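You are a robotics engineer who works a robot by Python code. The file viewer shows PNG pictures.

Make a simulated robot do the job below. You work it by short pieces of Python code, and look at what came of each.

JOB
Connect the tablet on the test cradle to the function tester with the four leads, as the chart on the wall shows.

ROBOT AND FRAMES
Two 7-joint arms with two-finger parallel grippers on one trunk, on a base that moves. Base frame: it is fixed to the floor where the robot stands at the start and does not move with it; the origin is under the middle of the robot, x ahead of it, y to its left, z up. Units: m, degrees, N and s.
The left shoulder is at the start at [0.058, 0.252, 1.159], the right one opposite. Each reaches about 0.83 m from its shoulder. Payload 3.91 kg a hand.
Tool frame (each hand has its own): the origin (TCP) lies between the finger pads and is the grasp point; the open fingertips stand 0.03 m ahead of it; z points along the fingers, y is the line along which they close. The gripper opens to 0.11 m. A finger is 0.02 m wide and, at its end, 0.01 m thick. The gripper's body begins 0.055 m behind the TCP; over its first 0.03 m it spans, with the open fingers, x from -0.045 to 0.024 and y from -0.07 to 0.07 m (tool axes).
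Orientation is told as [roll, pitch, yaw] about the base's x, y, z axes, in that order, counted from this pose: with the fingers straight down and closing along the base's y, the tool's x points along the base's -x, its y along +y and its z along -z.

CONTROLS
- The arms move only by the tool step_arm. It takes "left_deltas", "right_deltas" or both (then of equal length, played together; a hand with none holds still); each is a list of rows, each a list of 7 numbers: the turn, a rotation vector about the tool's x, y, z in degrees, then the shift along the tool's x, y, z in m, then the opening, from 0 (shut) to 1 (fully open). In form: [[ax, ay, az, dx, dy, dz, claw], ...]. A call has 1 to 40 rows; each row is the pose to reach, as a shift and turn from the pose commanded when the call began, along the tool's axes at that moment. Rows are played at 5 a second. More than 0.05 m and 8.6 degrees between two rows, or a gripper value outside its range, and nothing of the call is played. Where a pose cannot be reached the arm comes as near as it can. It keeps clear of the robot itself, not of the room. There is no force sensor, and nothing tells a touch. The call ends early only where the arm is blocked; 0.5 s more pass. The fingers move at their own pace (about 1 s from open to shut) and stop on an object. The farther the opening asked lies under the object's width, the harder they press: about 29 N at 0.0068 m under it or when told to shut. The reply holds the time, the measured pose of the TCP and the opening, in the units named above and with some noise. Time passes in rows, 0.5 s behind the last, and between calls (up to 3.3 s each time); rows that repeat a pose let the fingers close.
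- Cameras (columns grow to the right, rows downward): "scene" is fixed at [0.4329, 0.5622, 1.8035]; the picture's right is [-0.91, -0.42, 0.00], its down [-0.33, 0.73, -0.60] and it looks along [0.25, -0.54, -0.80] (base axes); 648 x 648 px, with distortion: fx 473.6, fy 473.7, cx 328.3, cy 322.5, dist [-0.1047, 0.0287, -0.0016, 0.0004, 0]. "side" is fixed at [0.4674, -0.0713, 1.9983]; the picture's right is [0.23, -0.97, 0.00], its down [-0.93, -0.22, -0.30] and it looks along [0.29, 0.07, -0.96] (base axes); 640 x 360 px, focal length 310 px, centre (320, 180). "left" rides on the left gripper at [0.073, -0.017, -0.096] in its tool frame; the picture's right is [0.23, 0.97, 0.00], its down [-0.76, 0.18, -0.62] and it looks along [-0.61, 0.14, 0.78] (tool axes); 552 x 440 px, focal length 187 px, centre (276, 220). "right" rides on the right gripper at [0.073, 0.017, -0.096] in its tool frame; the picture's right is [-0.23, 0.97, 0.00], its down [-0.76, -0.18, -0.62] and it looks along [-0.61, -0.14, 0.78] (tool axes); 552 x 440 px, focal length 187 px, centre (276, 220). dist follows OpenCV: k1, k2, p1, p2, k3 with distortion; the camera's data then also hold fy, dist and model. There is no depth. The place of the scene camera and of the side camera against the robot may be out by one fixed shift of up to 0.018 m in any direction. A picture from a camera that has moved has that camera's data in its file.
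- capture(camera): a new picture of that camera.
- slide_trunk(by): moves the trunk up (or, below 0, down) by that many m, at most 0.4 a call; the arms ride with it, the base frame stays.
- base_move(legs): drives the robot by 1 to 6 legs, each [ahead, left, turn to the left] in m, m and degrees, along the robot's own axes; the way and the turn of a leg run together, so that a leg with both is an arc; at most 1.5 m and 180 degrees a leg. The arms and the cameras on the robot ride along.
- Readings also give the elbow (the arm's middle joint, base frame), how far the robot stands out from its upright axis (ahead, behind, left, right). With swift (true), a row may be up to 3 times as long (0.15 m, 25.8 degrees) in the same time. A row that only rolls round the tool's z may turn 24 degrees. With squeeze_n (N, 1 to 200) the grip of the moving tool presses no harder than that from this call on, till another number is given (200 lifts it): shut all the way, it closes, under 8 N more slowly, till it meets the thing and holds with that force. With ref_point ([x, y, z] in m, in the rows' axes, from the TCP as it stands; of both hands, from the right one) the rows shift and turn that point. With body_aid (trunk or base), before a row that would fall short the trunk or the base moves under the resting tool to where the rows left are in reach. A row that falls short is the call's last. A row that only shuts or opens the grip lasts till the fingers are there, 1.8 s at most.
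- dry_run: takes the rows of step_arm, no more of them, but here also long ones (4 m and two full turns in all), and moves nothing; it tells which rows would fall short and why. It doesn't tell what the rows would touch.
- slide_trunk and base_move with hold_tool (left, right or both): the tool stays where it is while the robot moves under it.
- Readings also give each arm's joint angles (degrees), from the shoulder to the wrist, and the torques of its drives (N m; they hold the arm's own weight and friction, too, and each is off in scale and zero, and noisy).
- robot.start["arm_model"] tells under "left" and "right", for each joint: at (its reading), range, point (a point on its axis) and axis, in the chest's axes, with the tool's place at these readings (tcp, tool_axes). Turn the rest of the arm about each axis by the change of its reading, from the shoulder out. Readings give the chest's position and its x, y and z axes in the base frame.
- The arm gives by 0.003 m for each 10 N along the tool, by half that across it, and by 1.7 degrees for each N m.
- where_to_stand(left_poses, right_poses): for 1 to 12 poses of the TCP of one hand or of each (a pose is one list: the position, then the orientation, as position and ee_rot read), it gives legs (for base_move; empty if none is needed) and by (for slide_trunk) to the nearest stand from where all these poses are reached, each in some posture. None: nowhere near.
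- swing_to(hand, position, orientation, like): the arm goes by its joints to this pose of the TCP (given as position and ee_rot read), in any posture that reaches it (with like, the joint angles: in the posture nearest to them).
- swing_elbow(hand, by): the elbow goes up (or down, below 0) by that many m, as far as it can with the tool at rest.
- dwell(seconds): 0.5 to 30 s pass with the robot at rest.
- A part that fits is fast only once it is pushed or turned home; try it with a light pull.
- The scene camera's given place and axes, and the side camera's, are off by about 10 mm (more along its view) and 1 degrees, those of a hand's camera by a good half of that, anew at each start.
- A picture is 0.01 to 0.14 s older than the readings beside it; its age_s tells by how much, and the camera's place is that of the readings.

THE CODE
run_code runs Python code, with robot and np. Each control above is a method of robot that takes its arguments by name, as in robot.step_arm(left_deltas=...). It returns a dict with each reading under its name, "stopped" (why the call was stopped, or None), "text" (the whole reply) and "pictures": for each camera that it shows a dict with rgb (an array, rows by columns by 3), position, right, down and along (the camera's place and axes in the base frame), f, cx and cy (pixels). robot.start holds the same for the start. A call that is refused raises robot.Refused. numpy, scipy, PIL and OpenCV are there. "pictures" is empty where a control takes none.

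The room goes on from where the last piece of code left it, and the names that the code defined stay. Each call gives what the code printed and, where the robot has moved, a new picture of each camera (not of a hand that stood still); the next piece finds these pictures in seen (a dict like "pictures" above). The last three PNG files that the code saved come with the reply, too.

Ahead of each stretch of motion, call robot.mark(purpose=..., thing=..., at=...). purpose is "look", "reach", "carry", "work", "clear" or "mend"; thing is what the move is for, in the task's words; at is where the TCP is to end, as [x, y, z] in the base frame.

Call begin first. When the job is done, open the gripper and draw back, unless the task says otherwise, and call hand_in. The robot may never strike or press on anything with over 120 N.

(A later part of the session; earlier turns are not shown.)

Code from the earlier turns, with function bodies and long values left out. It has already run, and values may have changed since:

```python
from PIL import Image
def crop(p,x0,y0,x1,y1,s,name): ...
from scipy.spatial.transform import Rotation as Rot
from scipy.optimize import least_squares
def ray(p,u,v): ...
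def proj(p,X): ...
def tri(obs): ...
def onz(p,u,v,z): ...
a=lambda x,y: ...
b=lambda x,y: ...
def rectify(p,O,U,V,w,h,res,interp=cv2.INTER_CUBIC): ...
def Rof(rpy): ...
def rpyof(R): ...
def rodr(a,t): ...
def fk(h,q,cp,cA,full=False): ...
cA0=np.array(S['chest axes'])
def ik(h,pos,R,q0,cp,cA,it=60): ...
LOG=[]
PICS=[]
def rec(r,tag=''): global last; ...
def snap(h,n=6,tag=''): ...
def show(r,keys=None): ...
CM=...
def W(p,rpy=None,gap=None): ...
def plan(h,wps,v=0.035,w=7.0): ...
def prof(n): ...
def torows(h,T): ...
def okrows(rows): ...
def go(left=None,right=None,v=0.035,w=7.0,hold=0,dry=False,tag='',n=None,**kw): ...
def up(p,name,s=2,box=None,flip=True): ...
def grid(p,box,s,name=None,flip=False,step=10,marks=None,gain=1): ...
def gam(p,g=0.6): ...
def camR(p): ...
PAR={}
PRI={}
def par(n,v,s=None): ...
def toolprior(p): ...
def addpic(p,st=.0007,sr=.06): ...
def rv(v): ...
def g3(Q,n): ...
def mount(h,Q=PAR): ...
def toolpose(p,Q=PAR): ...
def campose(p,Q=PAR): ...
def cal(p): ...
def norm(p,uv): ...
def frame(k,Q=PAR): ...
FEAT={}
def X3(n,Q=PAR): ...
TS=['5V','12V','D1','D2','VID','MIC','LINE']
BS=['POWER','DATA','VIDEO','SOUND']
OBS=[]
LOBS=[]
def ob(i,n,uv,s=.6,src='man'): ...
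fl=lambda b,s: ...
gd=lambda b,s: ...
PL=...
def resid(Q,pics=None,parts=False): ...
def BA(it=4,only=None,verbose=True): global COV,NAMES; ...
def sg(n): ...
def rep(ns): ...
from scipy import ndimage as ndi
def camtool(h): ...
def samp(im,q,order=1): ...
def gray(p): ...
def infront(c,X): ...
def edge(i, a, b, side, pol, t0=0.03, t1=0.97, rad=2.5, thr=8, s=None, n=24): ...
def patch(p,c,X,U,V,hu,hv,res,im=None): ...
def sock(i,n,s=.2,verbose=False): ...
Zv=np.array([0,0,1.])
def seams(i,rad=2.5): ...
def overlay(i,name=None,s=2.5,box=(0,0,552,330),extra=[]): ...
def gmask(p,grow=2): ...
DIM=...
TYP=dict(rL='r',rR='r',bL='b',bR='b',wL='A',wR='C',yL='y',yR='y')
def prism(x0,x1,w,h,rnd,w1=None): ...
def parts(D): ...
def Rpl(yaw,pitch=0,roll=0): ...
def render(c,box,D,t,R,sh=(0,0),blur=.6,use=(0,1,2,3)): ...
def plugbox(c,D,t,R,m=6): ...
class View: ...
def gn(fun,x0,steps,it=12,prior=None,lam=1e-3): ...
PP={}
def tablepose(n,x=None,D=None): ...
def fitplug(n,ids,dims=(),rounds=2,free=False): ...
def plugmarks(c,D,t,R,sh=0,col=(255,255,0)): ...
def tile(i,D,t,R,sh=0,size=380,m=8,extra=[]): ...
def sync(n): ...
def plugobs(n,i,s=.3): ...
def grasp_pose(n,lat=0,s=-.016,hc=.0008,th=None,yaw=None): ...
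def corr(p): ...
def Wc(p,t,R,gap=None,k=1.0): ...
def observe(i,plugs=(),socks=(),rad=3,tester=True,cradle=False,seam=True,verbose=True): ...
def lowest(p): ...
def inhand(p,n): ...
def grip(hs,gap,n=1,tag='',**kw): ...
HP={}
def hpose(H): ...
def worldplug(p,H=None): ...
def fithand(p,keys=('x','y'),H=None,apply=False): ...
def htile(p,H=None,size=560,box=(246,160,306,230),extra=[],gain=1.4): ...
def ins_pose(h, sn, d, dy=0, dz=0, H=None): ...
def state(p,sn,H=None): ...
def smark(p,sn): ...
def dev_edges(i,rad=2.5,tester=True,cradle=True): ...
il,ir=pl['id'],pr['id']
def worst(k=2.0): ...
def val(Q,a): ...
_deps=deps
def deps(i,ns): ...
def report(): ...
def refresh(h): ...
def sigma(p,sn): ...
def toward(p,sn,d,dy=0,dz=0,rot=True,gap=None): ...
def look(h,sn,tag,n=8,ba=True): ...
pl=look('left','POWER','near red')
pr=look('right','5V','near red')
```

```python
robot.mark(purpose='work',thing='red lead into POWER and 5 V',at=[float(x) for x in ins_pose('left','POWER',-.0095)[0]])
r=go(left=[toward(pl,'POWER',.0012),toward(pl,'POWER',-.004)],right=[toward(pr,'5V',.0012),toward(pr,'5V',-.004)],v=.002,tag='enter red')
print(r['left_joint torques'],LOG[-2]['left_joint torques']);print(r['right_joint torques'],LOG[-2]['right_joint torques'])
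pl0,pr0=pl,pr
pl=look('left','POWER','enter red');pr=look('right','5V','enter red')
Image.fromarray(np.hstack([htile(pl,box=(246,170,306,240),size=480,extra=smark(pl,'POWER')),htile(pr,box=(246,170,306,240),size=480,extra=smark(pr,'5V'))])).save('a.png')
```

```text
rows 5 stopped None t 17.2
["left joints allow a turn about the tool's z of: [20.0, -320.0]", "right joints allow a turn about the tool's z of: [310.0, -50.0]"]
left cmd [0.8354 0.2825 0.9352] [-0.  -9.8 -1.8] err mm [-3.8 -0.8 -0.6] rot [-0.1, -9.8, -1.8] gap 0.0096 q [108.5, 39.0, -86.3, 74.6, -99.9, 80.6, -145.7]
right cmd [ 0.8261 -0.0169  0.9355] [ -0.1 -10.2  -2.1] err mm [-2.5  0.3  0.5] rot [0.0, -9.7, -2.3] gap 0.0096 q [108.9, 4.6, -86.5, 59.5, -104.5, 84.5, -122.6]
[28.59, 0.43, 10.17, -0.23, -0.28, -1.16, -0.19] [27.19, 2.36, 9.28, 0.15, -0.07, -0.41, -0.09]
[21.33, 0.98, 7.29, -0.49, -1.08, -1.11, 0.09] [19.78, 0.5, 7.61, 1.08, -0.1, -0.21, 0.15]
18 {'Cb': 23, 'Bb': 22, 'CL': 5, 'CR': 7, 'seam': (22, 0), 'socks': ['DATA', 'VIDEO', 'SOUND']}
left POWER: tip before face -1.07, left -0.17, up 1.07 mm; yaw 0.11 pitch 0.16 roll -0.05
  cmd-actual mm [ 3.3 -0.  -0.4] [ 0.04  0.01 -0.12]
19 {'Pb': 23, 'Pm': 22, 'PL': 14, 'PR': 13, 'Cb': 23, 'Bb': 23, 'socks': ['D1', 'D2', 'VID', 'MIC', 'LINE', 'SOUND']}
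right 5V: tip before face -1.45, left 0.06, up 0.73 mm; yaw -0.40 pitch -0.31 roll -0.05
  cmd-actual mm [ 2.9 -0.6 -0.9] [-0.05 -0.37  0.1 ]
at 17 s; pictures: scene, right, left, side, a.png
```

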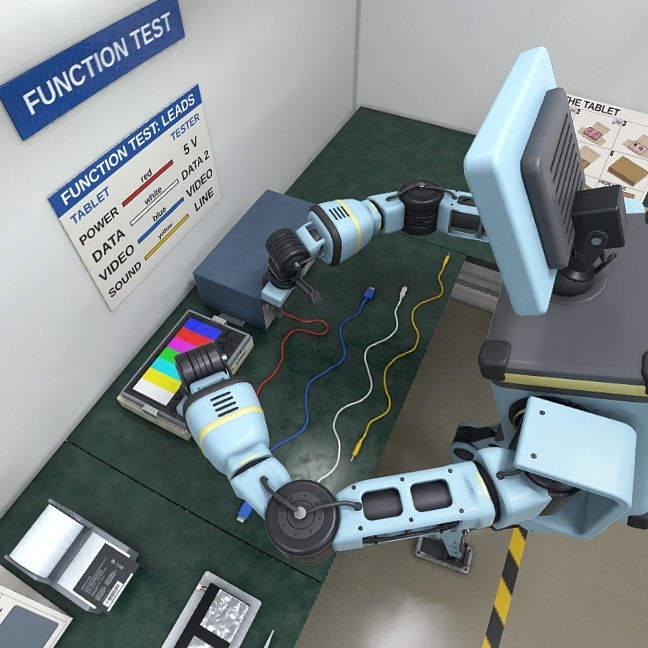

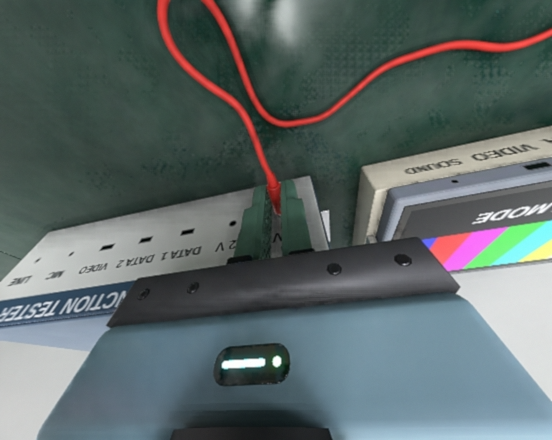

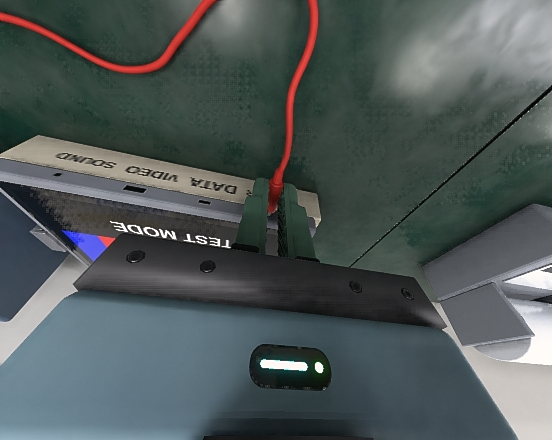

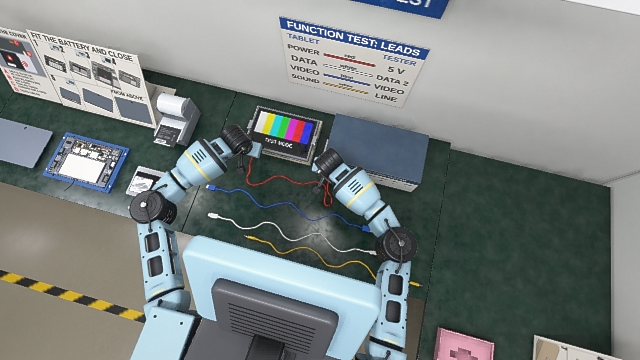

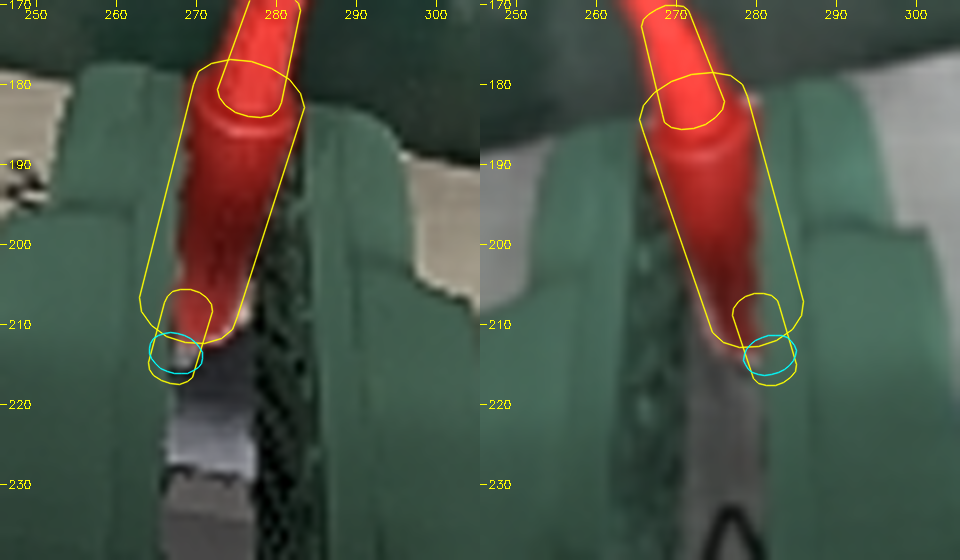

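```python
def slip(a_,b_,boxes=None):
    h=a_['h'];boxes=boxes or({'left':[(269,176,283,192),(267,203,277,216)],'right':[(265,178,279,194),(271,204,281,217)]}[h])
    out=[]
    for bx in boxes:
        A=a_['rgb'][...,0]-0*a_['rgb'][...,1];B=b_['rgb'][...,0]-0*b_['rgb'][...,1]
        yy,xx=np.mgrid[bx[1]:bx[3],bx[0]:bx[2]].astype(float);T=A[bx[1]:bx[3],bx[0]:bx[2]].ravel()
        def fun(x):
            I=ndi.map_coordinates(B,[yy+x[1],xx+x[0]],order=3).ravel();M=np.c_[I,np.ones_like(I)];return T-M@np.linalg.lstsq(M,T,rcond=None)[0]
        out.append(least_squares(fun,[0.01,0.01],diff_step=None,x_scale=1,jac=lambda x:np.array([(fun(x+d)-fun(x-d))/.2 for d in np.eye(2)*.1]).T).x.round(2).tolist())
    return out
print(slip(PICS[12],pl0),slip(pl0,pl));print(slip(PICS[13],pr0),slip(pr0,pr))
Image.fromarray(np.vstack([np.hstack([grid(gam(p,.7),(260,200,282,226),14,step=5) for p in(PICS[14],pl0,pl)]),np.hstack([grid(gam(p,.7),(268,200,290,226),14,step=5) for p in(PICS[15],pr0,pr)])])).save('a.png')
def wrench(h,r0,r1):
    cp,cA=np.array(r1['chest position']),r1['chest axes'];p,Rt,pts,axs=fk(h,r1[h+'_joint angles'],cp,cA,True);tip=p+Rt@[-.02,0,.03]
    J=np.array([np.cross(a_,tip-o) for o,a_ in zip(pts,axs)]);dt=np.array(r1[h+'_joint torques'])-np.array(r0[h+'_joint torques'])
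    w=1/np.array([1.2,1,.7,.7,.15,.15,.1]);F=np.linalg.lstsq(J*w[:,None],dt*w,rcond=None)[0];return F.round(1),(dt-J@F).round(2)
for h in('left','right'):print(h,wrench(h,LOG[-2],LOG[-1]))
```

```text
[[0.03, -1.25], [0.03, -1.7]] [[0.09, -0.36], [-0.04, -0.35]]
[[0.72, -0.65], [-0.39, 0.16]] [[-0.1, -0.22], [-0.26, -0.35]]
left (array([ 3.4, -1.4,  0.5]), array([ 0.23, -0.93, -0.03, -0.4 , -0.03,  0.04, -0.07]))
right (array([ 6.6,  0.8, -1.2]), array([ 0.65, -0.57, -0.41, -0.33,  0.  ,  0.01, -0.04]))
at 17 s; pictures: a.png
```

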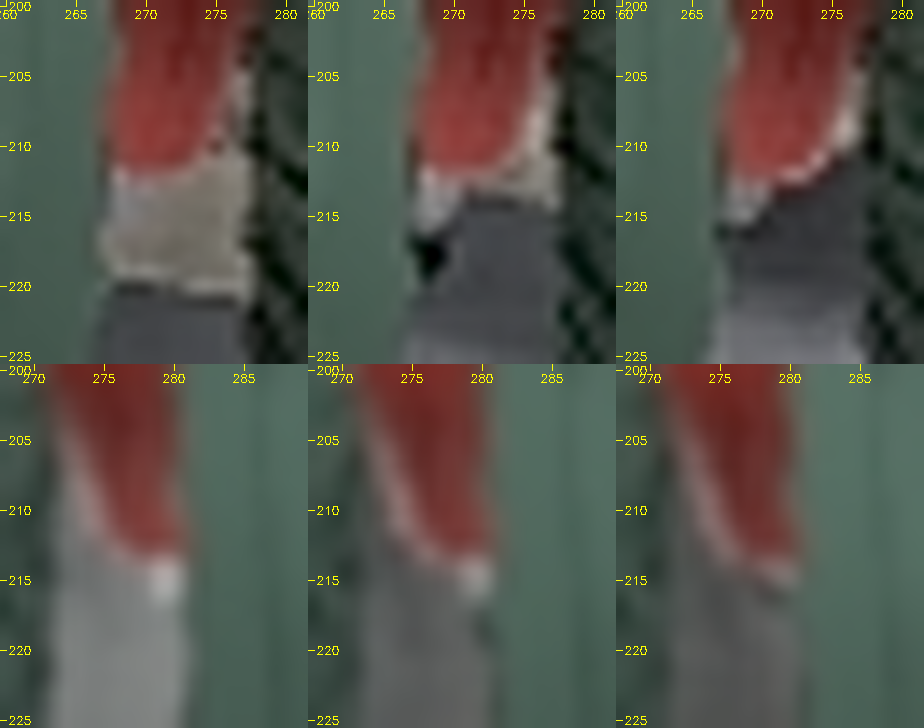

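```python
def along(h,sn,d,dy=0,dz=0,gap=None):
    O,U,V,N=frame(FEAT[sn][0]);return W(CM[h]['p']+N*d-U*dy+V*dz,rpyof(CM[h]['R']),gap)
free=LOG[-2]
r=go(left=[along('left','POWER',.005)],right=[along('right','5V',.005)],v=.002,tag='push red')
for h in('left','right'):print(h,wrench(h,free,r)[0])
pl=look('left','POWER','push red');pr=look('right','5V','push red');print(slip(pl0,pl),slip(pr0,pr))
Image.fromarray(np.hstack([grid(gam(pl,.7),(260,195,282,226),14,step=5),grid(gam(pr,.7),(268,195,290,226),14,step=5)])).save('a.png')
```

```text
rows 4 stopped None t 18.3
["left joints allow a turn about the tool's z of: [20.0, -320.0]", "right joints allow a turn about the tool's z of: [310.0, -50.0]"]
left cmd [0.8404 0.2824 0.9352] [-0.  -9.8 -1.8] err mm [-5.   0.7  0.9] rot [-0.1, -9.2, -1.8] gap 0.0096 q [108.5, 38.2, -86.2, 73.0, -99.5, 80.9, -146.5]
right cmd [ 0.8311 -0.0171  0.9355] [ -0.1 -10.2  -2.1] err mm [-4.1  0.   2.7] rot [0.0, -9.5, -2.2] gap 0.0096 q [108.9, 3.9, -86.5, 57.6, -104.2, 84.4, -123.8]
left [11.3 -2.8 -1.3]
right [ 9.9  0.9 -1.6]
20 {'Cb': 23, 'Bb': 22, 'CL': 5, 'CR': 7, 'seam': (22, 0), 'socks': ['DATA', 'VIDEO', 'SOUND']}
left POWER: tip before face -3.72, left -0.16, up 1.03 mm; yaw 0.06 pitch -0.27 roll -0.01
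  cmd-actual mm [ 5.5 -0.1 -0.5] [-0.01 -0.41 -0.06]
21 {'Pb': 21, 'Pm': 22, 'PL': 15, 'PR': 12, 'Cb': 23, 'Bb': 23, 'socks': ['12V', 'D1', 'D2', 'VID', 'MIC', 'LINE', 'SOUND']}
right 5V: tip before face -4.84, left 0.10, up 0.88 mm; yaw -0.41 pitch -0.58 roll -0.05
  cmd-actual mm [ 4.5 -0.6 -1.2] [-0.06 -0.64  0.1 ]
[[0.09, -0.39], [-0.42, -0.48]] [[-0.19, -0.47], [-0.22, -0.5]]
at 18 s; pictures: scene, right, side, a.png
```

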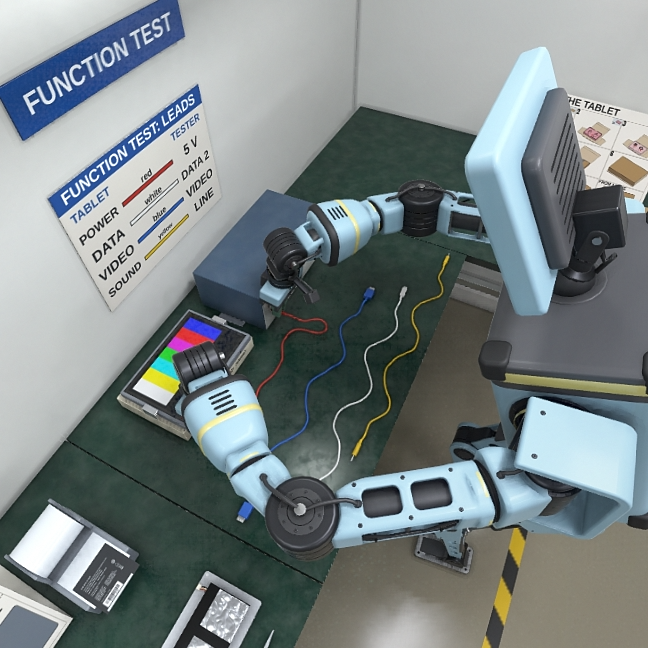

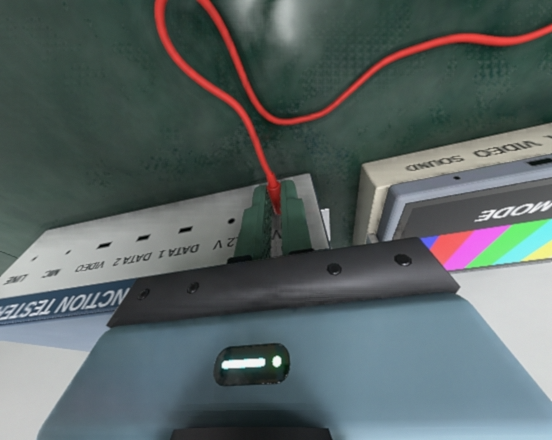

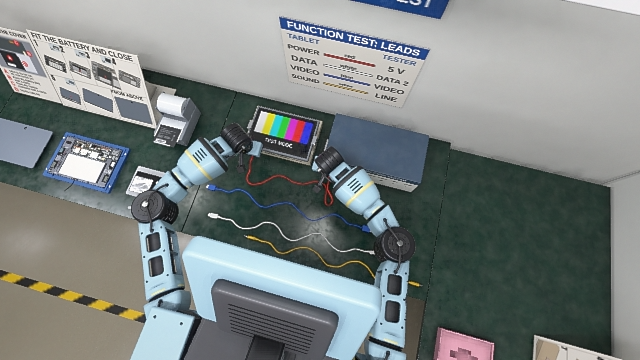

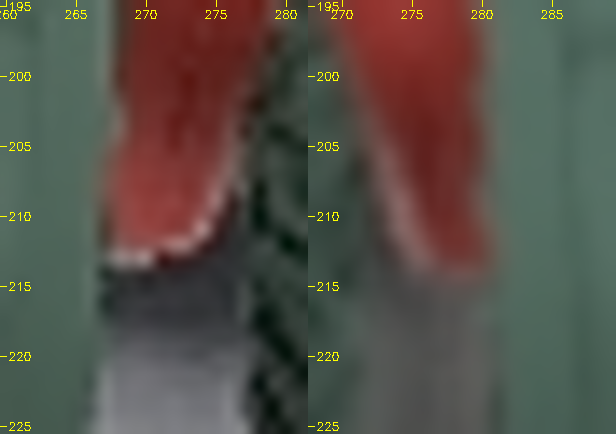

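```python
r=go(left=[along('left','POWER',.0105)],right=[along('right','5V',.0095)],v=.003,tag='home red')
for h in('left','right'):print(h,wrench(h,free,r)[0])
pl=look('left','POWER','home red');pr=look('right','5V','home red');print(slip(pl0,pl),slip(pr0,pr))
```

```text
rows 5 stopped None t 19.5
["left joints allow a turn about the tool's z of: [20.0, -320.0]", "right joints allow a turn about the tool's z of: [310.0, -40.0]"]
left cmd [0.8508 0.282  0.9352] [-0.  -9.8 -1.8] err mm [-10.    0.4   1.1] rot [0.1, -8.6, -1.7] gap 0.0096 q [108.6, 36.4, -86.2, 69.5, -99.0, 81.5, -148.3]
right cmd [ 0.8406 -0.0174  0.9355] [ -0.1 -10.2  -2.1] err mm [-12.2  -0.3   2.8] rot [-0.4, -8.6, -2.1] gap 0.0096 q [109.0, 2.4, -86.4, 54.0, -103.5, 84.8, -126.1]
left [26.1 -6.9 -3.3]
right [21.3  3.1 -0.6]
22 {'Cb': 22, 'Bb': 22, 'CL': 5, 'CR': 6, 'seam': (22, 0), 'socks': ['DATA', 'VIDEO', 'SOUND']}
left POWER: tip before face -8.07, left -0.15, up 1.11 mm; yaw 0.15 pitch -1.03 roll 0.13
  cmd-actual mm [11.2 -0.1 -1.1] [-0.18 -1.18 -0.15]
23 {'Pb': 21, 'Pm': 22, 'PL': 15, 'PR': 12, 'Cb': 23, 'Bb': 23, 'socks': ['12V', 'D1', 'D2', 'VID', 'MIC', 'LINE', 'SOUND']}
right 5V: tip before face -7.00, left 0.13, up 0.85 mm; yaw -0.28 pitch -1.30 roll -0.46
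  cmd-actual mm [11.5 -0.9 -1.6] [ 0.32 -1.38 -0.02]
[[0.2, -0.62], [-0.86, -0.94]] [[-0.06, -0.25], [-0.34, -0.6]]
at 20 s; pictures: scene, left, side
```

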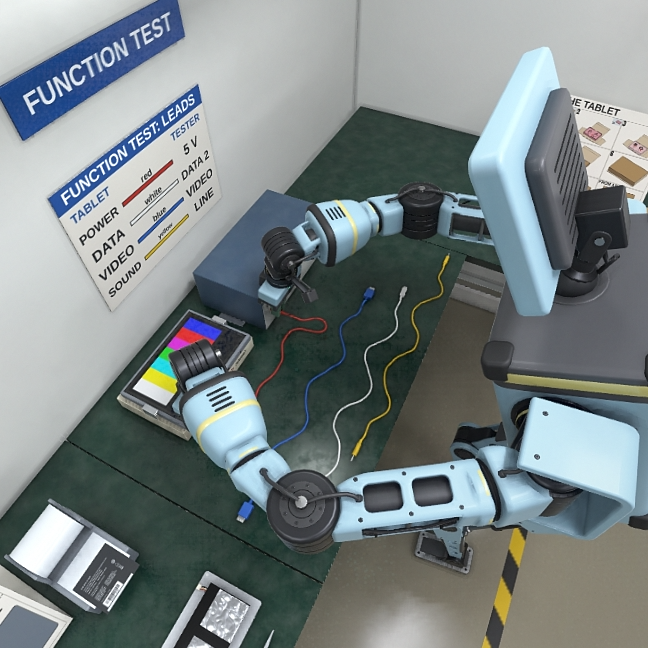

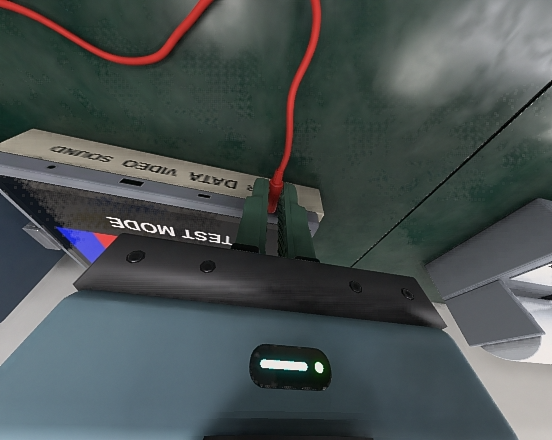

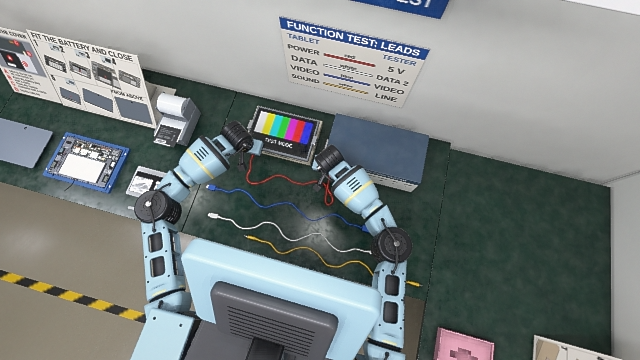

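```python
print([LOG[k]['chest position'] for k in range(-5,0)],[LOG[k]['robot x, y, heading'] for k in range(-5,0)])
r=go(left=[along('left','POWER',.003)],right=[along('right','5V',.004)],v=.002,tag='home red 2')
for h in('left','right'):print(h,wrench(h,free,r)[0])
pl=look('left','POWER','home red');pr=look('right','5V','home red');print(slip(pl0,pl),slip(pr0,pr))
```

```text
[[0.24, 0.0001, 1.1683], [0.2402, 0.0001, 1.1683], [0.2381, -0.0002, 1.168], [0.237, -0.0001, 1.168], [0.2352, -0.0006, 1.1686]] [[0.2006, 0.0016, 0.0], [0.2006, 0.0016, 0.0], [0.2005, 0.0016, 0.0], [0.2006, 0.0016, 0.0], [0.2003, 0.0016, 0.0]]
rows 4 stopped None t 20.5
["left joints allow a turn about the tool's z of: [20.0, -320.0]", "right joints allow a turn about the tool's z of: [320.0, -40.0]"]
left cmd [0.8538 0.282  0.9352] [-0.  -9.8 -1.8] err mm [-12.7   0.4   1.3] rot [0.0, -8.2, -1.9] gap 0.0096 q [108.6, 35.8, -86.2, 68.3, -98.7, 81.9, -149.0]
right cmd [ 0.8446 -0.0175  0.9355] [ -0.1 -10.2  -2.1] err mm [-16.2   0.6   3.3] rot [-0.6, -8.0, -2.0] gap 0.01 q [109.0, 1.6, -86.3, 52.1, -103.0, 85.1, -127.3]
left [32.4 -7.1 -2.3]
right [29.8  3.6  0.3]
24 {'Cb': 22, 'Bb': 22, 'CL': 5, 'CR': 6, 'seam': (22, 0), 'socks': ['DATA', 'VIDEO', 'SOUND']}
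left POWER: tip before face -8.33, left -0.08, up 1.07 mm; yaw 0.11 pitch -1.60 roll 0.22
  cmd-actual mm [13.6 -0.2 -1.3] [-0.29 -1.74 -0.09]
25 {'Pb': 21, 'Pm': 22, 'PL': 15, 'PR': 12, 'Cb': 23, 'Bb': 23, 'socks': ['12V', 'D1', 'D2', 'VID', 'MIC', 'LINE', 'SOUND']}
right 5V: tip before face -7.45, left 0.15, up 0.76 mm; yaw -0.20 pitch -1.95 roll -0.58
  cmd-actual mm [14.9 -1.  -1.9] [ 0.42 -2.04 -0.1 ]
[[0.2, -0.52], [-1.48, -0.88]] [[-0.25, -0.49], [-0.34, -0.72]]
at 20 s; pictures: scene, side
```

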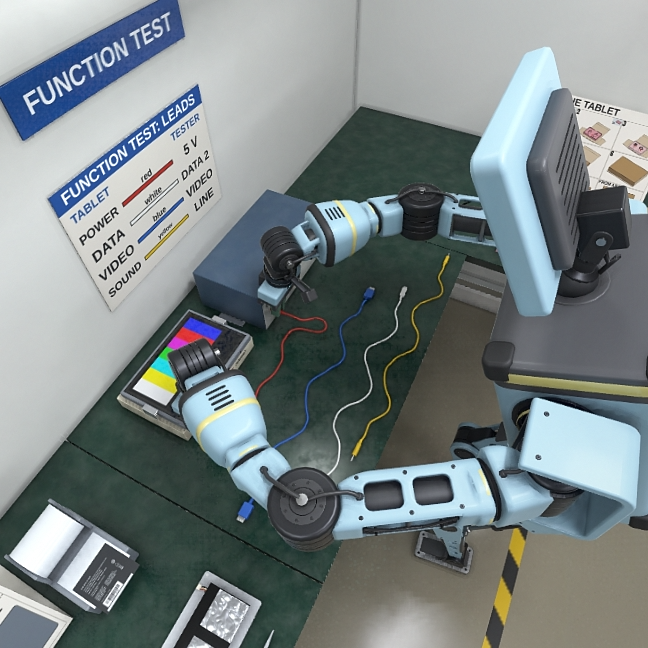

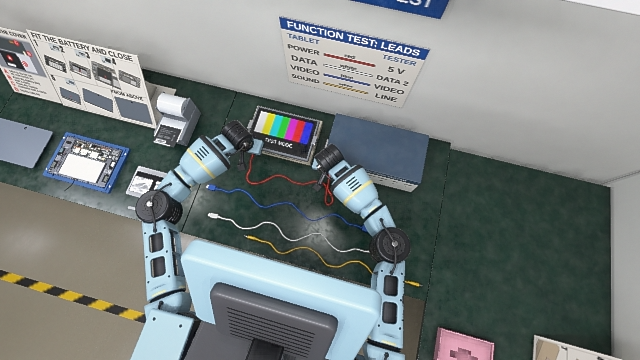

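```python
robot.mark(purpose='work',thing='red lead, light pull',at=[.838,.282,.935])
r=go(left=[along('left','POWER',-.0162,dz=.0005)],right=[along('right','5V',-.0176,dz=.0005)],v=.005,tag='pull red')
for h in('left','right'):print(h,wrench(h,free,r)[0])
pl=look('left','POWER','pull red');pr=look('right','5V','pull red');print(slip(pl0,pl),slip(pr0,pr))
```

```text
rows 5 stopped None t 21.7
["left joints allow a turn about the tool's z of: [20.0, -320.0]", "right joints allow a turn about the tool's z of: [310.0, -50.0]"]
left cmd [0.8377 0.2825 0.9357] [-0.  -9.8 -1.8] err mm [ 0.8 -0.4  0.2] rot [0.0, -10.1, -1.6] gap 0.0096 q [108.5, 38.4, -86.1, 73.6, -100.2, 80.5, -146.1]
right cmd [ 0.827 -0.017  0.936] [ -0.1 -10.2  -2.1] err mm [1.4 0.1 1. ] rot [-0.1, -10.4, -2.2] gap 0.0098 q [109.1, 4.6, -86.8, 59.3, -104.9, 84.0, -122.7]
left [-0.8 -1.2 -2.5]
right [-5.4 -0.7 -0.2]
26 {'Cb': 22, 'Bb': 22, 'CL': 5, 'CR': 6, 'seam': (22, 0), 'socks': ['DATA', 'VIDEO', 'SOUND']}
left POWER: tip before face -7.90, left 0.06, up 1.32 mm; yaw 0.20 pitch 0.38 roll -0.00
  cmd-actual mm [-1.3  0.  -0.1] [ 0.    0.23 -0.18]
27 {'Pb': 21, 'Pm': 22, 'PL': 15, 'PR': 11, 'Cb': 23, 'Bb': 23, 'socks': ['12V', 'D1', 'D2', 'VID', 'MIC', 'LINE', 'SOUND']}
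right 5V: tip before face -7.27, left 0.08, up 0.87 mm; yaw -0.35 pitch 0.37 roll -0.12
  cmd-actual mm [-1.4 -0.2 -0.4] [0.04 0.3  0.05]
[[0.09, -0.62], [-0.76, -0.84]] [[-0.28, -1.06], [-0.33, -0.79]]
at 22 s; pictures: scene, side
```

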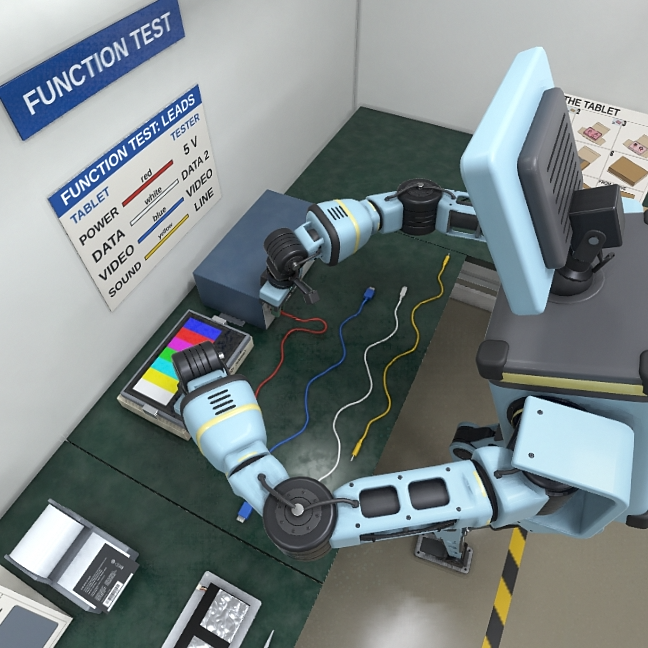

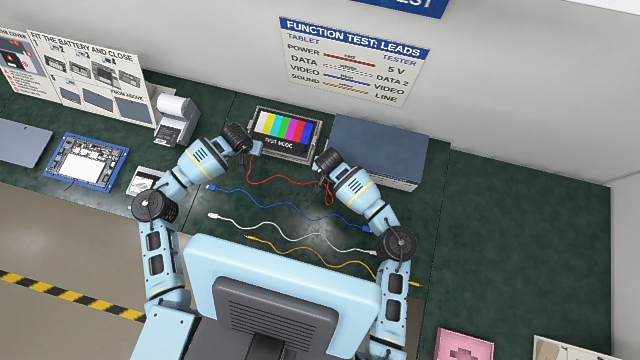

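```python
robot.mark(purpose='clear',thing='red lead',at=[.8377,.2825,.9357])
r=grip(['left','right'],.034,2,'release red')
pl=look('left','POWER','released');pr=look('right','5V','released')
def seatpose(sn,gap,dy=0,dz=0):
    O,U,V,N=frame(FEAT[sn][0]);return X3(sn)-N*gap-U*dy+V*dz,np.array([N,-U,V]).T
def seat(ps,sn,ty,free=(0,),g0=.001):
    D=DIM[ty];x0=np.array([g0,0,0.])
    vs=[View(p['id'],D,*seatpose(sn,g0),band=3,use=(1,2)) for p in ps]
    def un(x):y=x0.copy();y[list(free)]=x;return y
    x,rms=gn(lambda x:np.concatenate([v.res(D,*seatpose(sn,*un(x))) for v in vs]),x0[list(free)],[3e-4]*len(free))
    print('seat',sn,[p['id'] for p in ps],'gap,dy,dz mm',(un(x)*1e3).round(2),'rms',round(rms,1));return seatpose(sn,*un(x))
ims=[]
for p,sn in((pl,'POWER'),(pr,'5V')):
    t,R=seat([p],sn,'r',(0,1));ims.append(tile(p['id'],DIM['r'],t,R,size=420,extra=smark(p,sn)))
Image.fromarray(np.hstack(ims)).save('a.png')
```

```text
stopped None t 22.6 {'left': 0.0335, 'right': 0.0338}
28 {'Cb': 22, 'Bb': 19, 'CL': 1, 'CR': 6, 'seam': (22, 0), 'socks': ['POWER', 'DATA', 'VIDEO', 'SOUND']}
left POWER: tip before face -5.90, left 0.12, up -0.15 mm; yaw 0.15 pitch 0.00 roll -0.16
  cmd-actual mm [ 0.5 -0.2  1.2] [ 0.15 -0.15 -0.13]
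29 {'Pb': 21, 'Pm': 22, 'PR': 12, 'Cb': 23, 'Bb': 23, 'socks': ['5V', 'D1', 'D2', 'VID', 'MIC', 'LINE', 'SOUND']}
right 5V: tip before face -4.83, left -0.21, up 0.83 mm; yaw -0.32 pitch 0.06 roll -0.29
  cmd-actual mm [ 0.9 -0.1 -0.4] [ 0.2  -0.01  0.01]
seat POWER [28] gap,dy,dz mm [ 1.15 -0.21  0.  ] rms 19.1
seat 5V [29] gap,dy,dz mm [0.73 0.48 0.  ] rms 17.3
at 23 s; pictures: scene, right, left, side, a.png
```

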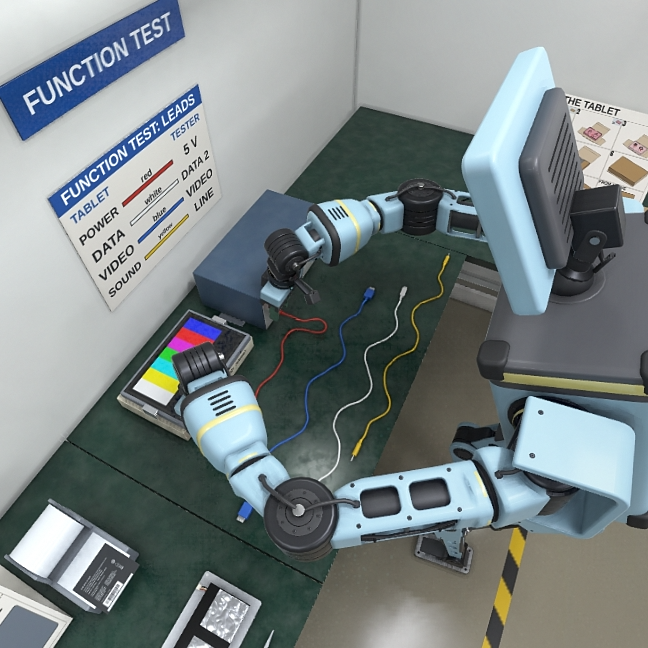

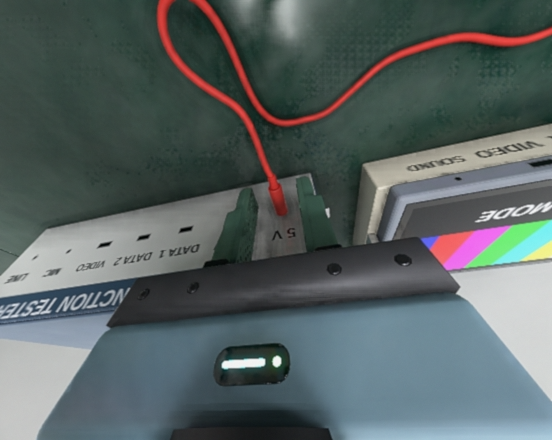

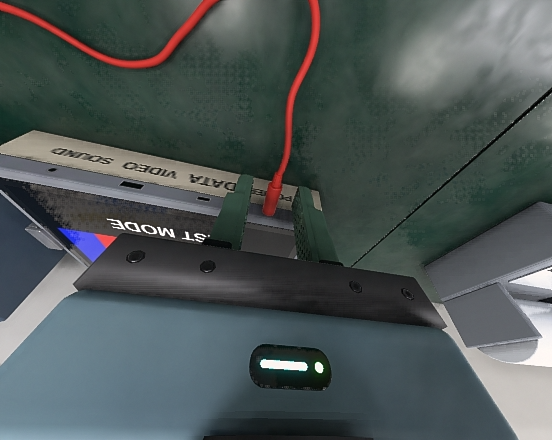

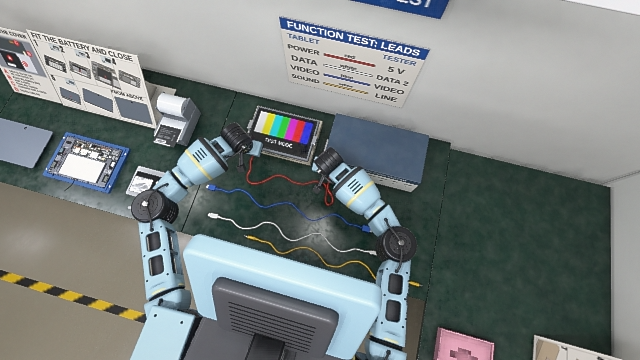

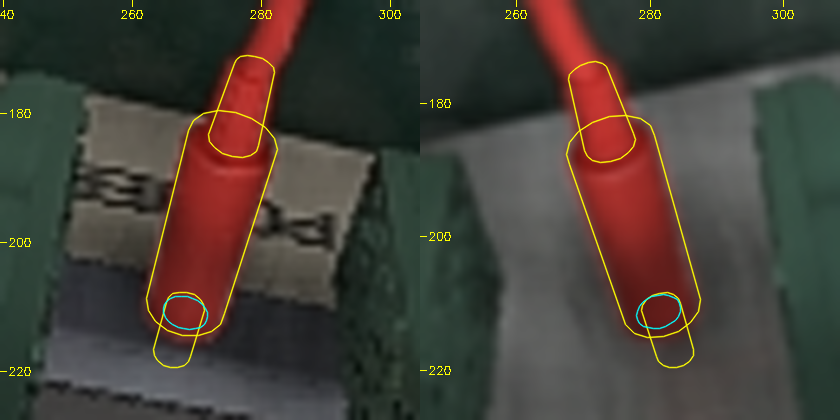

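```python
OCC={'POWER','5V'}
OBS[:]=[o for o in OBS if not(o['i']>=16 and o['n'] in OCC)]
def look(h,sn,tag,n=8,ba=True,st=True,verbose=False):
    p=snap(h,n,tag);addpic(p);i=p['id'];fr=lambda l:[s for s in l if s not in OCC and s!=sn]
    if sn in BS:observe(i,[],fr(BS),tester=False,cradle=True,seam=True,verbose=verbose)
    else:observe(i,[],fr(TS+(BS if sn=='5V' else[])),cradle=sn in('5V','D2'),seam=False,verbose=verbose)
    if ba:BA(2,verbose=False)
    if st:
        refresh(h);state(p,sn);dt,dR=corr(p);print('  id',i,'cmd-actual mm',(dt*1e3).round(1),np.degrees(Rot.from_matrix(dR).as_rotvec()).round(2))
    return p
BA(2);report()
for p,sn in((pl,'POWER'),(pr,'5V')):seat([p],sn,'r',(0,1))
for n in PL:sync(n)
PP['wR'][2]=-91;tr,Rr=grasp_pose('wR');print(tr)
rw=[W([.817,-.018,.962],[0,-10,-3]),W([.71,-.115,.975],[0,-10,-48]),W(tr+[0,0,.03],rpyof(Rr),.028)]
lw=[W([.828,.283,.962],[0,-10,-1]),W([.71,.255,.985],[0,-10,45]),W([.583,.222,.965],[0,-10,88],.032)]
go(left=lw,right=rw,dry=True)
robot.mark(purpose='reach',thing='white lead, small plug',at=[float(x) for x in tr])
r=go(left=lw,right=rw,tag='pre white')
pl=snap('left',8,'wait white');pr=snap('right',10,'pre white');addpic(pl);addpic(pr)
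observe(pl['id'],['wL','bL','yL'],tester=False,seam=True);observe(pr['id'],['wR','bR','yR'],tester=False,seam=True);BA(2)
for n in PL:sync(n)
fitplug('wR',[pr['id'],9,11],('L','w','h','ml','mw'),2,True)
Image.fromarray(np.hstack([tile(pr['id'],DIM['C'],*tablepose('wR'),size=420),tile(pl['id'],DIM['A'],*tablepose('wL'),size=420)])).save('a.png')
```

```text
BA n 2366 rms 0.41 med 0.12
mleftt0=1.7±0.3 mleftt1=1.9±0.2 mleftt2=-3.8±0.8 mleftr0=-0.5±0.7 mleftr1=-5.5±0.9 mleftr2=0.9±0.8
mrightt0=3.8±0.3 mrightt1=1.6±0.2 mrightt2=-4.6±0.8 mrightr0=8.1±0.5 mrightr1=-8.9±0.9 mrightr2=2.6±0.7
zt=860.8±0.8 Px=852.8±0.3 Py=14.3±0.2 Pa=-32.1±0.9 PW=347.2±0.5 Ph=47.8±0.2 Pd=-0.7±0.1 sP0=32.0±0.1 sPd=47.2±0.1
Cx=866.1±0.4 Cy=334.6±0.3 Ca=-32.1±0.9 CW=267.1±0.4 CH=39.0±0.6 Bs=-4.0±0.2 Bh=48.0±0.2 Bb=41.1±0.2 sB0=52.9±0.2 sBd=54.0±0.1
seat POWER [28] gap,dy,dz mm [ 1.14 -0.17  0.  ] rms 19.1
seat 5V [29] gap,dy,dz mm [0.82 0.32 0.  ] rms 17.3
[ 0.5874 -0.2262  0.8928]
dry 16 every row is in reach
rows 16 stopped None t 26.3
["left joints allow a turn about the tool's z of: [160.0, -180.0]", "right joints allow a turn about the tool's z of: [180.0, -160.0]"]
left cmd [0.583 0.222 0.965] [  0. -10.  88.] err mm [-1.9 -0.2  0.7] rot [0.3, -10.0, 87.9] gap 0.0327 q [110.2, 49.6, -86.6, 129.2, -94.0, 101.7, -12.8]
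right cmd [ 0.5874 -0.2262  0.9228] [  0. -10. -91.] err mm [-0.8 -0.6  2.8] rot [0.1, -9.9, -90.7] gap 0.0287 q [102.3, 49.9, -85.6, 127.4, -101.3, 100.5, -12.2]
30 {'seam': (16, 0), 'wL': [-0.1, 0.2], 'yL': [0.1, -0.0]}
31 {'seam': (0, 19), 'wR': [-0.6, 0.5], 'bR': [-0.3, -0.2]}
BA n 2409 rms 0.41 med 0.12
wR [31, 9, 11] [  0.5872  -0.2485 -87.9392] {'L': np.float64(28.0), 'w': np.float64(13.2), 'h': np.float64(5.3), 'ml': np.float64(6.3), 'mw': np.float64(8.9)} rms 14.4 [[-1.3, 0.2], [-1.3, 0.1]]
at 26 s; pictures: scene, right, left, side, a.png
```

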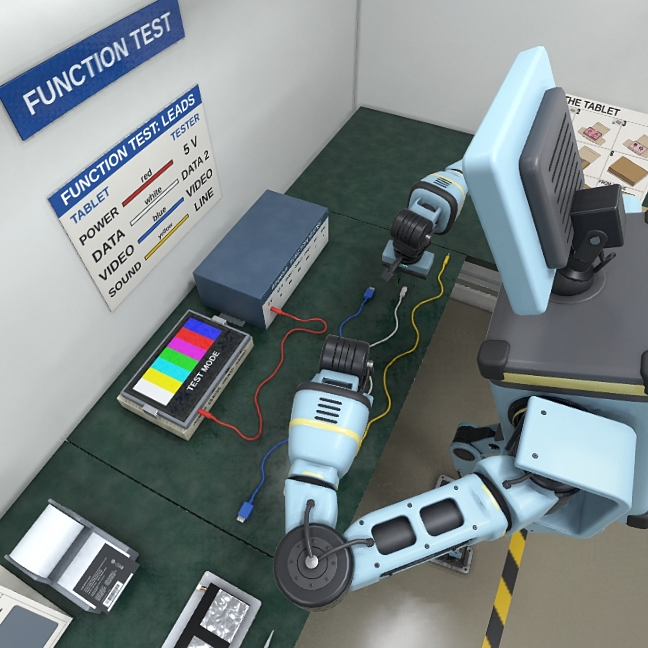

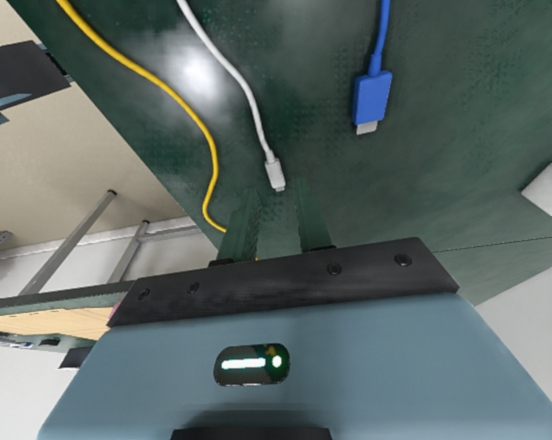

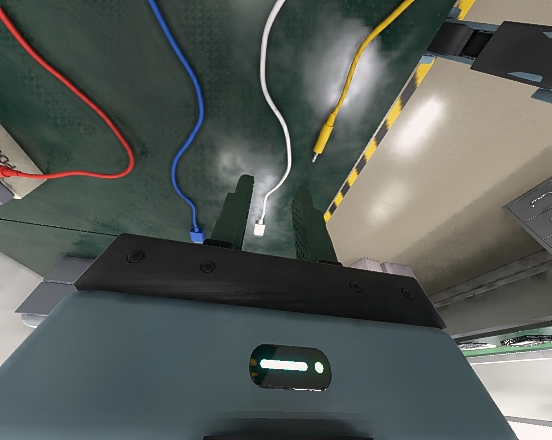

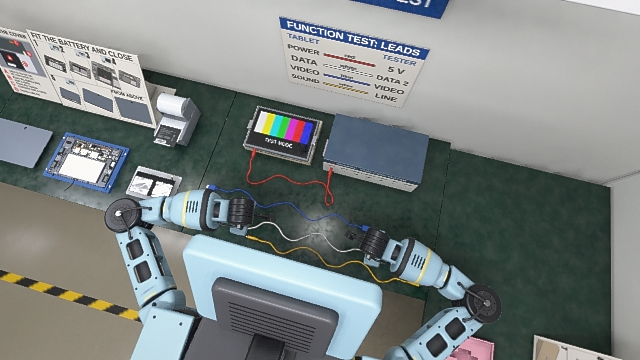

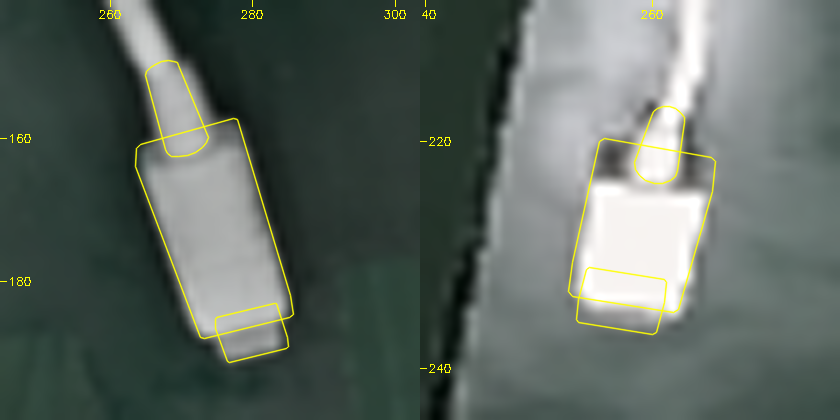

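```python
DIM['C'].update(L=.028,w=.0127,h=.0062,ml=.0066,mw=.0084,mh=.0026,bw=.0055);DIM['A'].update(L=.028,w=.016,h=.0078,ml=.0095)
fitplug('wR',[pr['id']],(),2);print(corr(pr))
tr,Rr=grasp_pose('wR',hc=.0005,yaw=-89.5)
r=go(right=[Wc(pr,tr,Rr,.026,.8)],v=.012,tag='down white')
pr=snap('right',10,'down white');addpic(pr);ir=pr['id']
observe(ir,['wR','bR'],tester=False,seam=True);BA(2)
for n in PL:sync(n)
print(corr(pr)[0],lowest(pr),inhand(pr,'wR')[0])
Image.fromarray(np.hstack([tile(ir,DIM['C'],*tablepose('wR'),size=420),tile(ir,DIM['b'],*tablepose('bR'),size=420)])).save('a.png')
```

```text
wR [31] [  0.5868  -0.2479 -88.7785] {} rms 14.1 
(array([ 0.0003,  0.0002, -0.002 ]), array([[ 1.    ,  0.0042,  0.001 ],
       [-0.0042,  1.    ,  0.0019],
       [-0.001 , -0.0019,  1.    ]]))
rows 4 stopped None t 27.5
["right joints allow a turn about the tool's z of: [190.0, -160.0]"]
right cmd [ 0.5867 -0.2267  0.8909] [ -0.  -10.1 -89.7] err mm [-0.8  0.2  0.4] rot [0.1, -10.0, -89.5] gap 0.0269 q [98.8, 49.7, -87.9, 126.4, -106.4, 97.8, -13.9]
32 {'seam': (0, 21), 'wR': [-0.0, -0.0], 'bR': [-0.2, -0.3]}
BA n 2434 rms 0.41 med 0.13
[ 0.0004  0.0006 -0.0012] [np.float64(0.0001), np.float64(0.0001)] [-0.0151  0.0003  0.0314]
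at 27 s; pictures: scene, right, side, a.png
```

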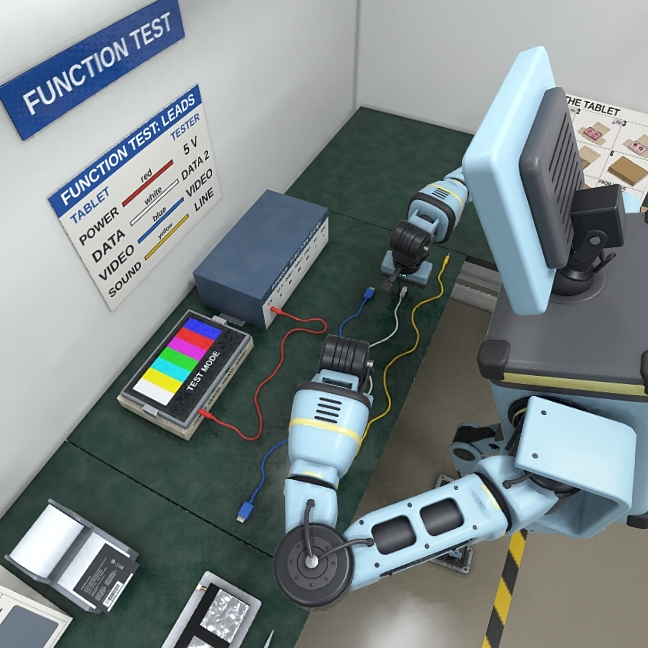

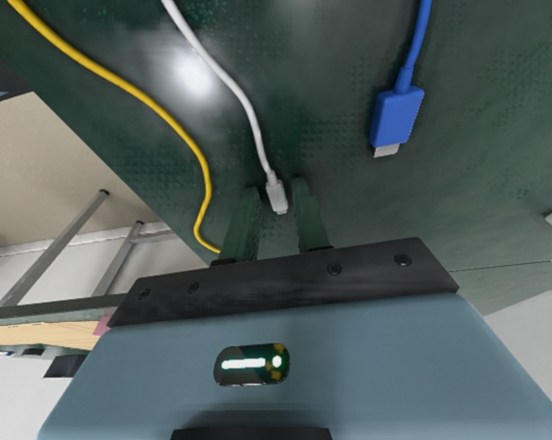

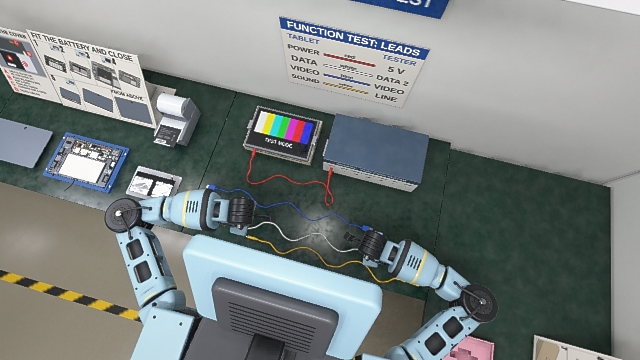

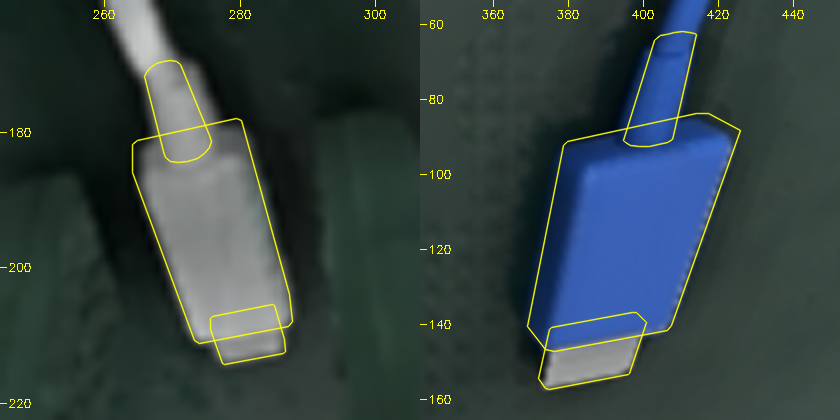

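```python
r=grip(['right'],0,2,'grip white')
pg=snap('right',10,'grip white');addpic(pg)
HP['right']=dict(n='wR',x=0,y=0.,z=0,pitch=10,yaw=0.,ref=ir);refresh('right');fithand(pg)
print(slip(pr,pg,[(266,180,280,192),(272,205,281,217)]))
Image.fromarray(np.hstack([htile(pg,size=450),grid(pr,(246,160,306,230),7.5,gain=1.4),grid(pg,(246,160,306,230),7.5,gain=1.4)])).save('a.png')
cpb=np.array([.0392,0,1.168])
for bx,by in[(.2,.14),(.2,.18),(.22,.14),(.22,.18)]:
    for h,p in(('right',[.85,.228,.937,-2]),('left',[.583,.36,.892,88])):
        q,e,el=ik(h,np.array(p[:3]),Rof([0,-10,p[3]]),last[h+'_joint angles'],cpb+[bx,by,0],cA0);print(bx,by,h,q.round(),round(e,3),el.round(2))
for bx,by in[(.2,-.1),(.22,-.07),(.22,-.1),(.24,-.07)]:
    for h,p in(('left',[.842,-.158,.937,-2]),('right',[.515,-.385,.892,-92]),('left',[.685,.40,.892,88]),('left',[.539,.2,.892,88])):
        q,e,el=ik(h,np.array(p[:3]),Rof([0,-10,p[3]]),last[h+'_joint angles'],cpb+[bx,by,0],cA0);print(bx,by,h,q.round(),round(e,3),el.round(2))
```

```text
stopped None t 28.2 {'right': 0.0114}
right {'x': -15.17, 'y': -0.15, 'z': 31.37, 'pitch': 10.08, 'yaw': 0.0} rms 25.6
[[-1.4, -3.38], [-0.37, 0.47]]
0.2 0.14 right [ 111.  -20.  -90.   23. -100.   79. -134.] 0.015 [0.56 0.03 1.14]
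0.2 0.14 left [ 103.   49.  -92.  127. -105.   95.  -13.] 0.0 [0.49 0.62 1.11]
0.2 0.18 right [ 110.  -15.  -87.   27. -102.   81. -135.] 0.0 [0.57 0.04 1.14]
0.2 0.18 left [ 103.   41.  -93.  125. -104.   96.   -8.] 0.0 [0.52 0.63 1.1 ]
0.22 0.14 right [ 111.  -20.  -89.   25. -101.   81. -132.] 0.002 [0.58 0.03 1.14]
0.22 0.14 left [ 102.   50.  -93.  131. -106.   96.  -10.] 0.0 [0.51 0.63 1.11]
0.22 0.18 right [ 110.   -9.  -88.   42. -103.   82. -126.] 0.0 [0.6  0.01 1.14]
0.22 0.18 left [ 103.   42.  -93.  129. -105.   97.   -5.] 0.0 [0.54 0.63 1.1 ]
0.2 -0.1 left [ 111.  -14.  -89.   31. -100.   80. -136.] 0.0 [0.57 0.04 1.14]
0.2 -0.1 right [  96.   65.  -89.  141. -109.   96.  -12.] 0.0 [ 0.42 -0.64  1.11]
0.2 -0.1 left [ 104.   71.  -90.   93. -103.   84.  -68.] 0.0 [0.39 0.46 1.13]
0.2 -0.1 left [ 101.   67.  -93.  137. -108.   93.  -21.] 0.0 [0.41 0.45 1.12]
0.22 -0.07 left [ 111.  -17.  -89.   33. -101.   81. -132.] 0.0 [0.59 0.06 1.14]
0.22 -0.07 right [  94.   72.  -88.  141. -109.   94.  -18.] 0.015 [ 0.4  -0.63  1.12]
0.22 -0.07 left [ 104.   72.  -91.  101. -104.   85.  -61.] 0.0 [0.41 0.49 1.13]
0.22 -0.07 left [ 101.   62.  -94.  141. -109.   95.  -12.] 0.0 [0.45 0.46 1.11]
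0.22 -0.1 left [ 111.   -9.  -90.   44. -101.   82. -128.] 0.0 [0.6  0.07 1.14]
0.22 -0.1 right [  94.   65.  -88.  141. -108.   97.  -12.] 0.017 [ 0.43 -0.64  1.1 ]
0.22 -0.1 left [ 104.   74.  -91.   98. -104.   84.  -66.] 0.0 [0.4  0.46 1.14]
0.22 -0.1 left [ 101.   68.  -94.  141. -109.   93.  -19.] 0.0 [0.42 0.45 1.12]
0.24 -0.07 left [ 111.  -12.  -90.   45. -102.   82. -124.] 0.0 [0.62 0.08 1.14]
0.24 -0.07 right [  92.   73.  -86.  141. -109.   94.  -19.] 0.031 [ 0.42 -0.63  1.11]
0.24 -0.07 left [ 103.   75.  -91.  105. -105.   85.  -60.] 0.0 [0.41 0.5  1.14]
0.24 -0.07 left [ 100.   62.  -94.  141. -108.   95.  -12.] 0.015 [0.47 0.46 1.11]
at 28 s; pictures: scene, right, side, a.png
```

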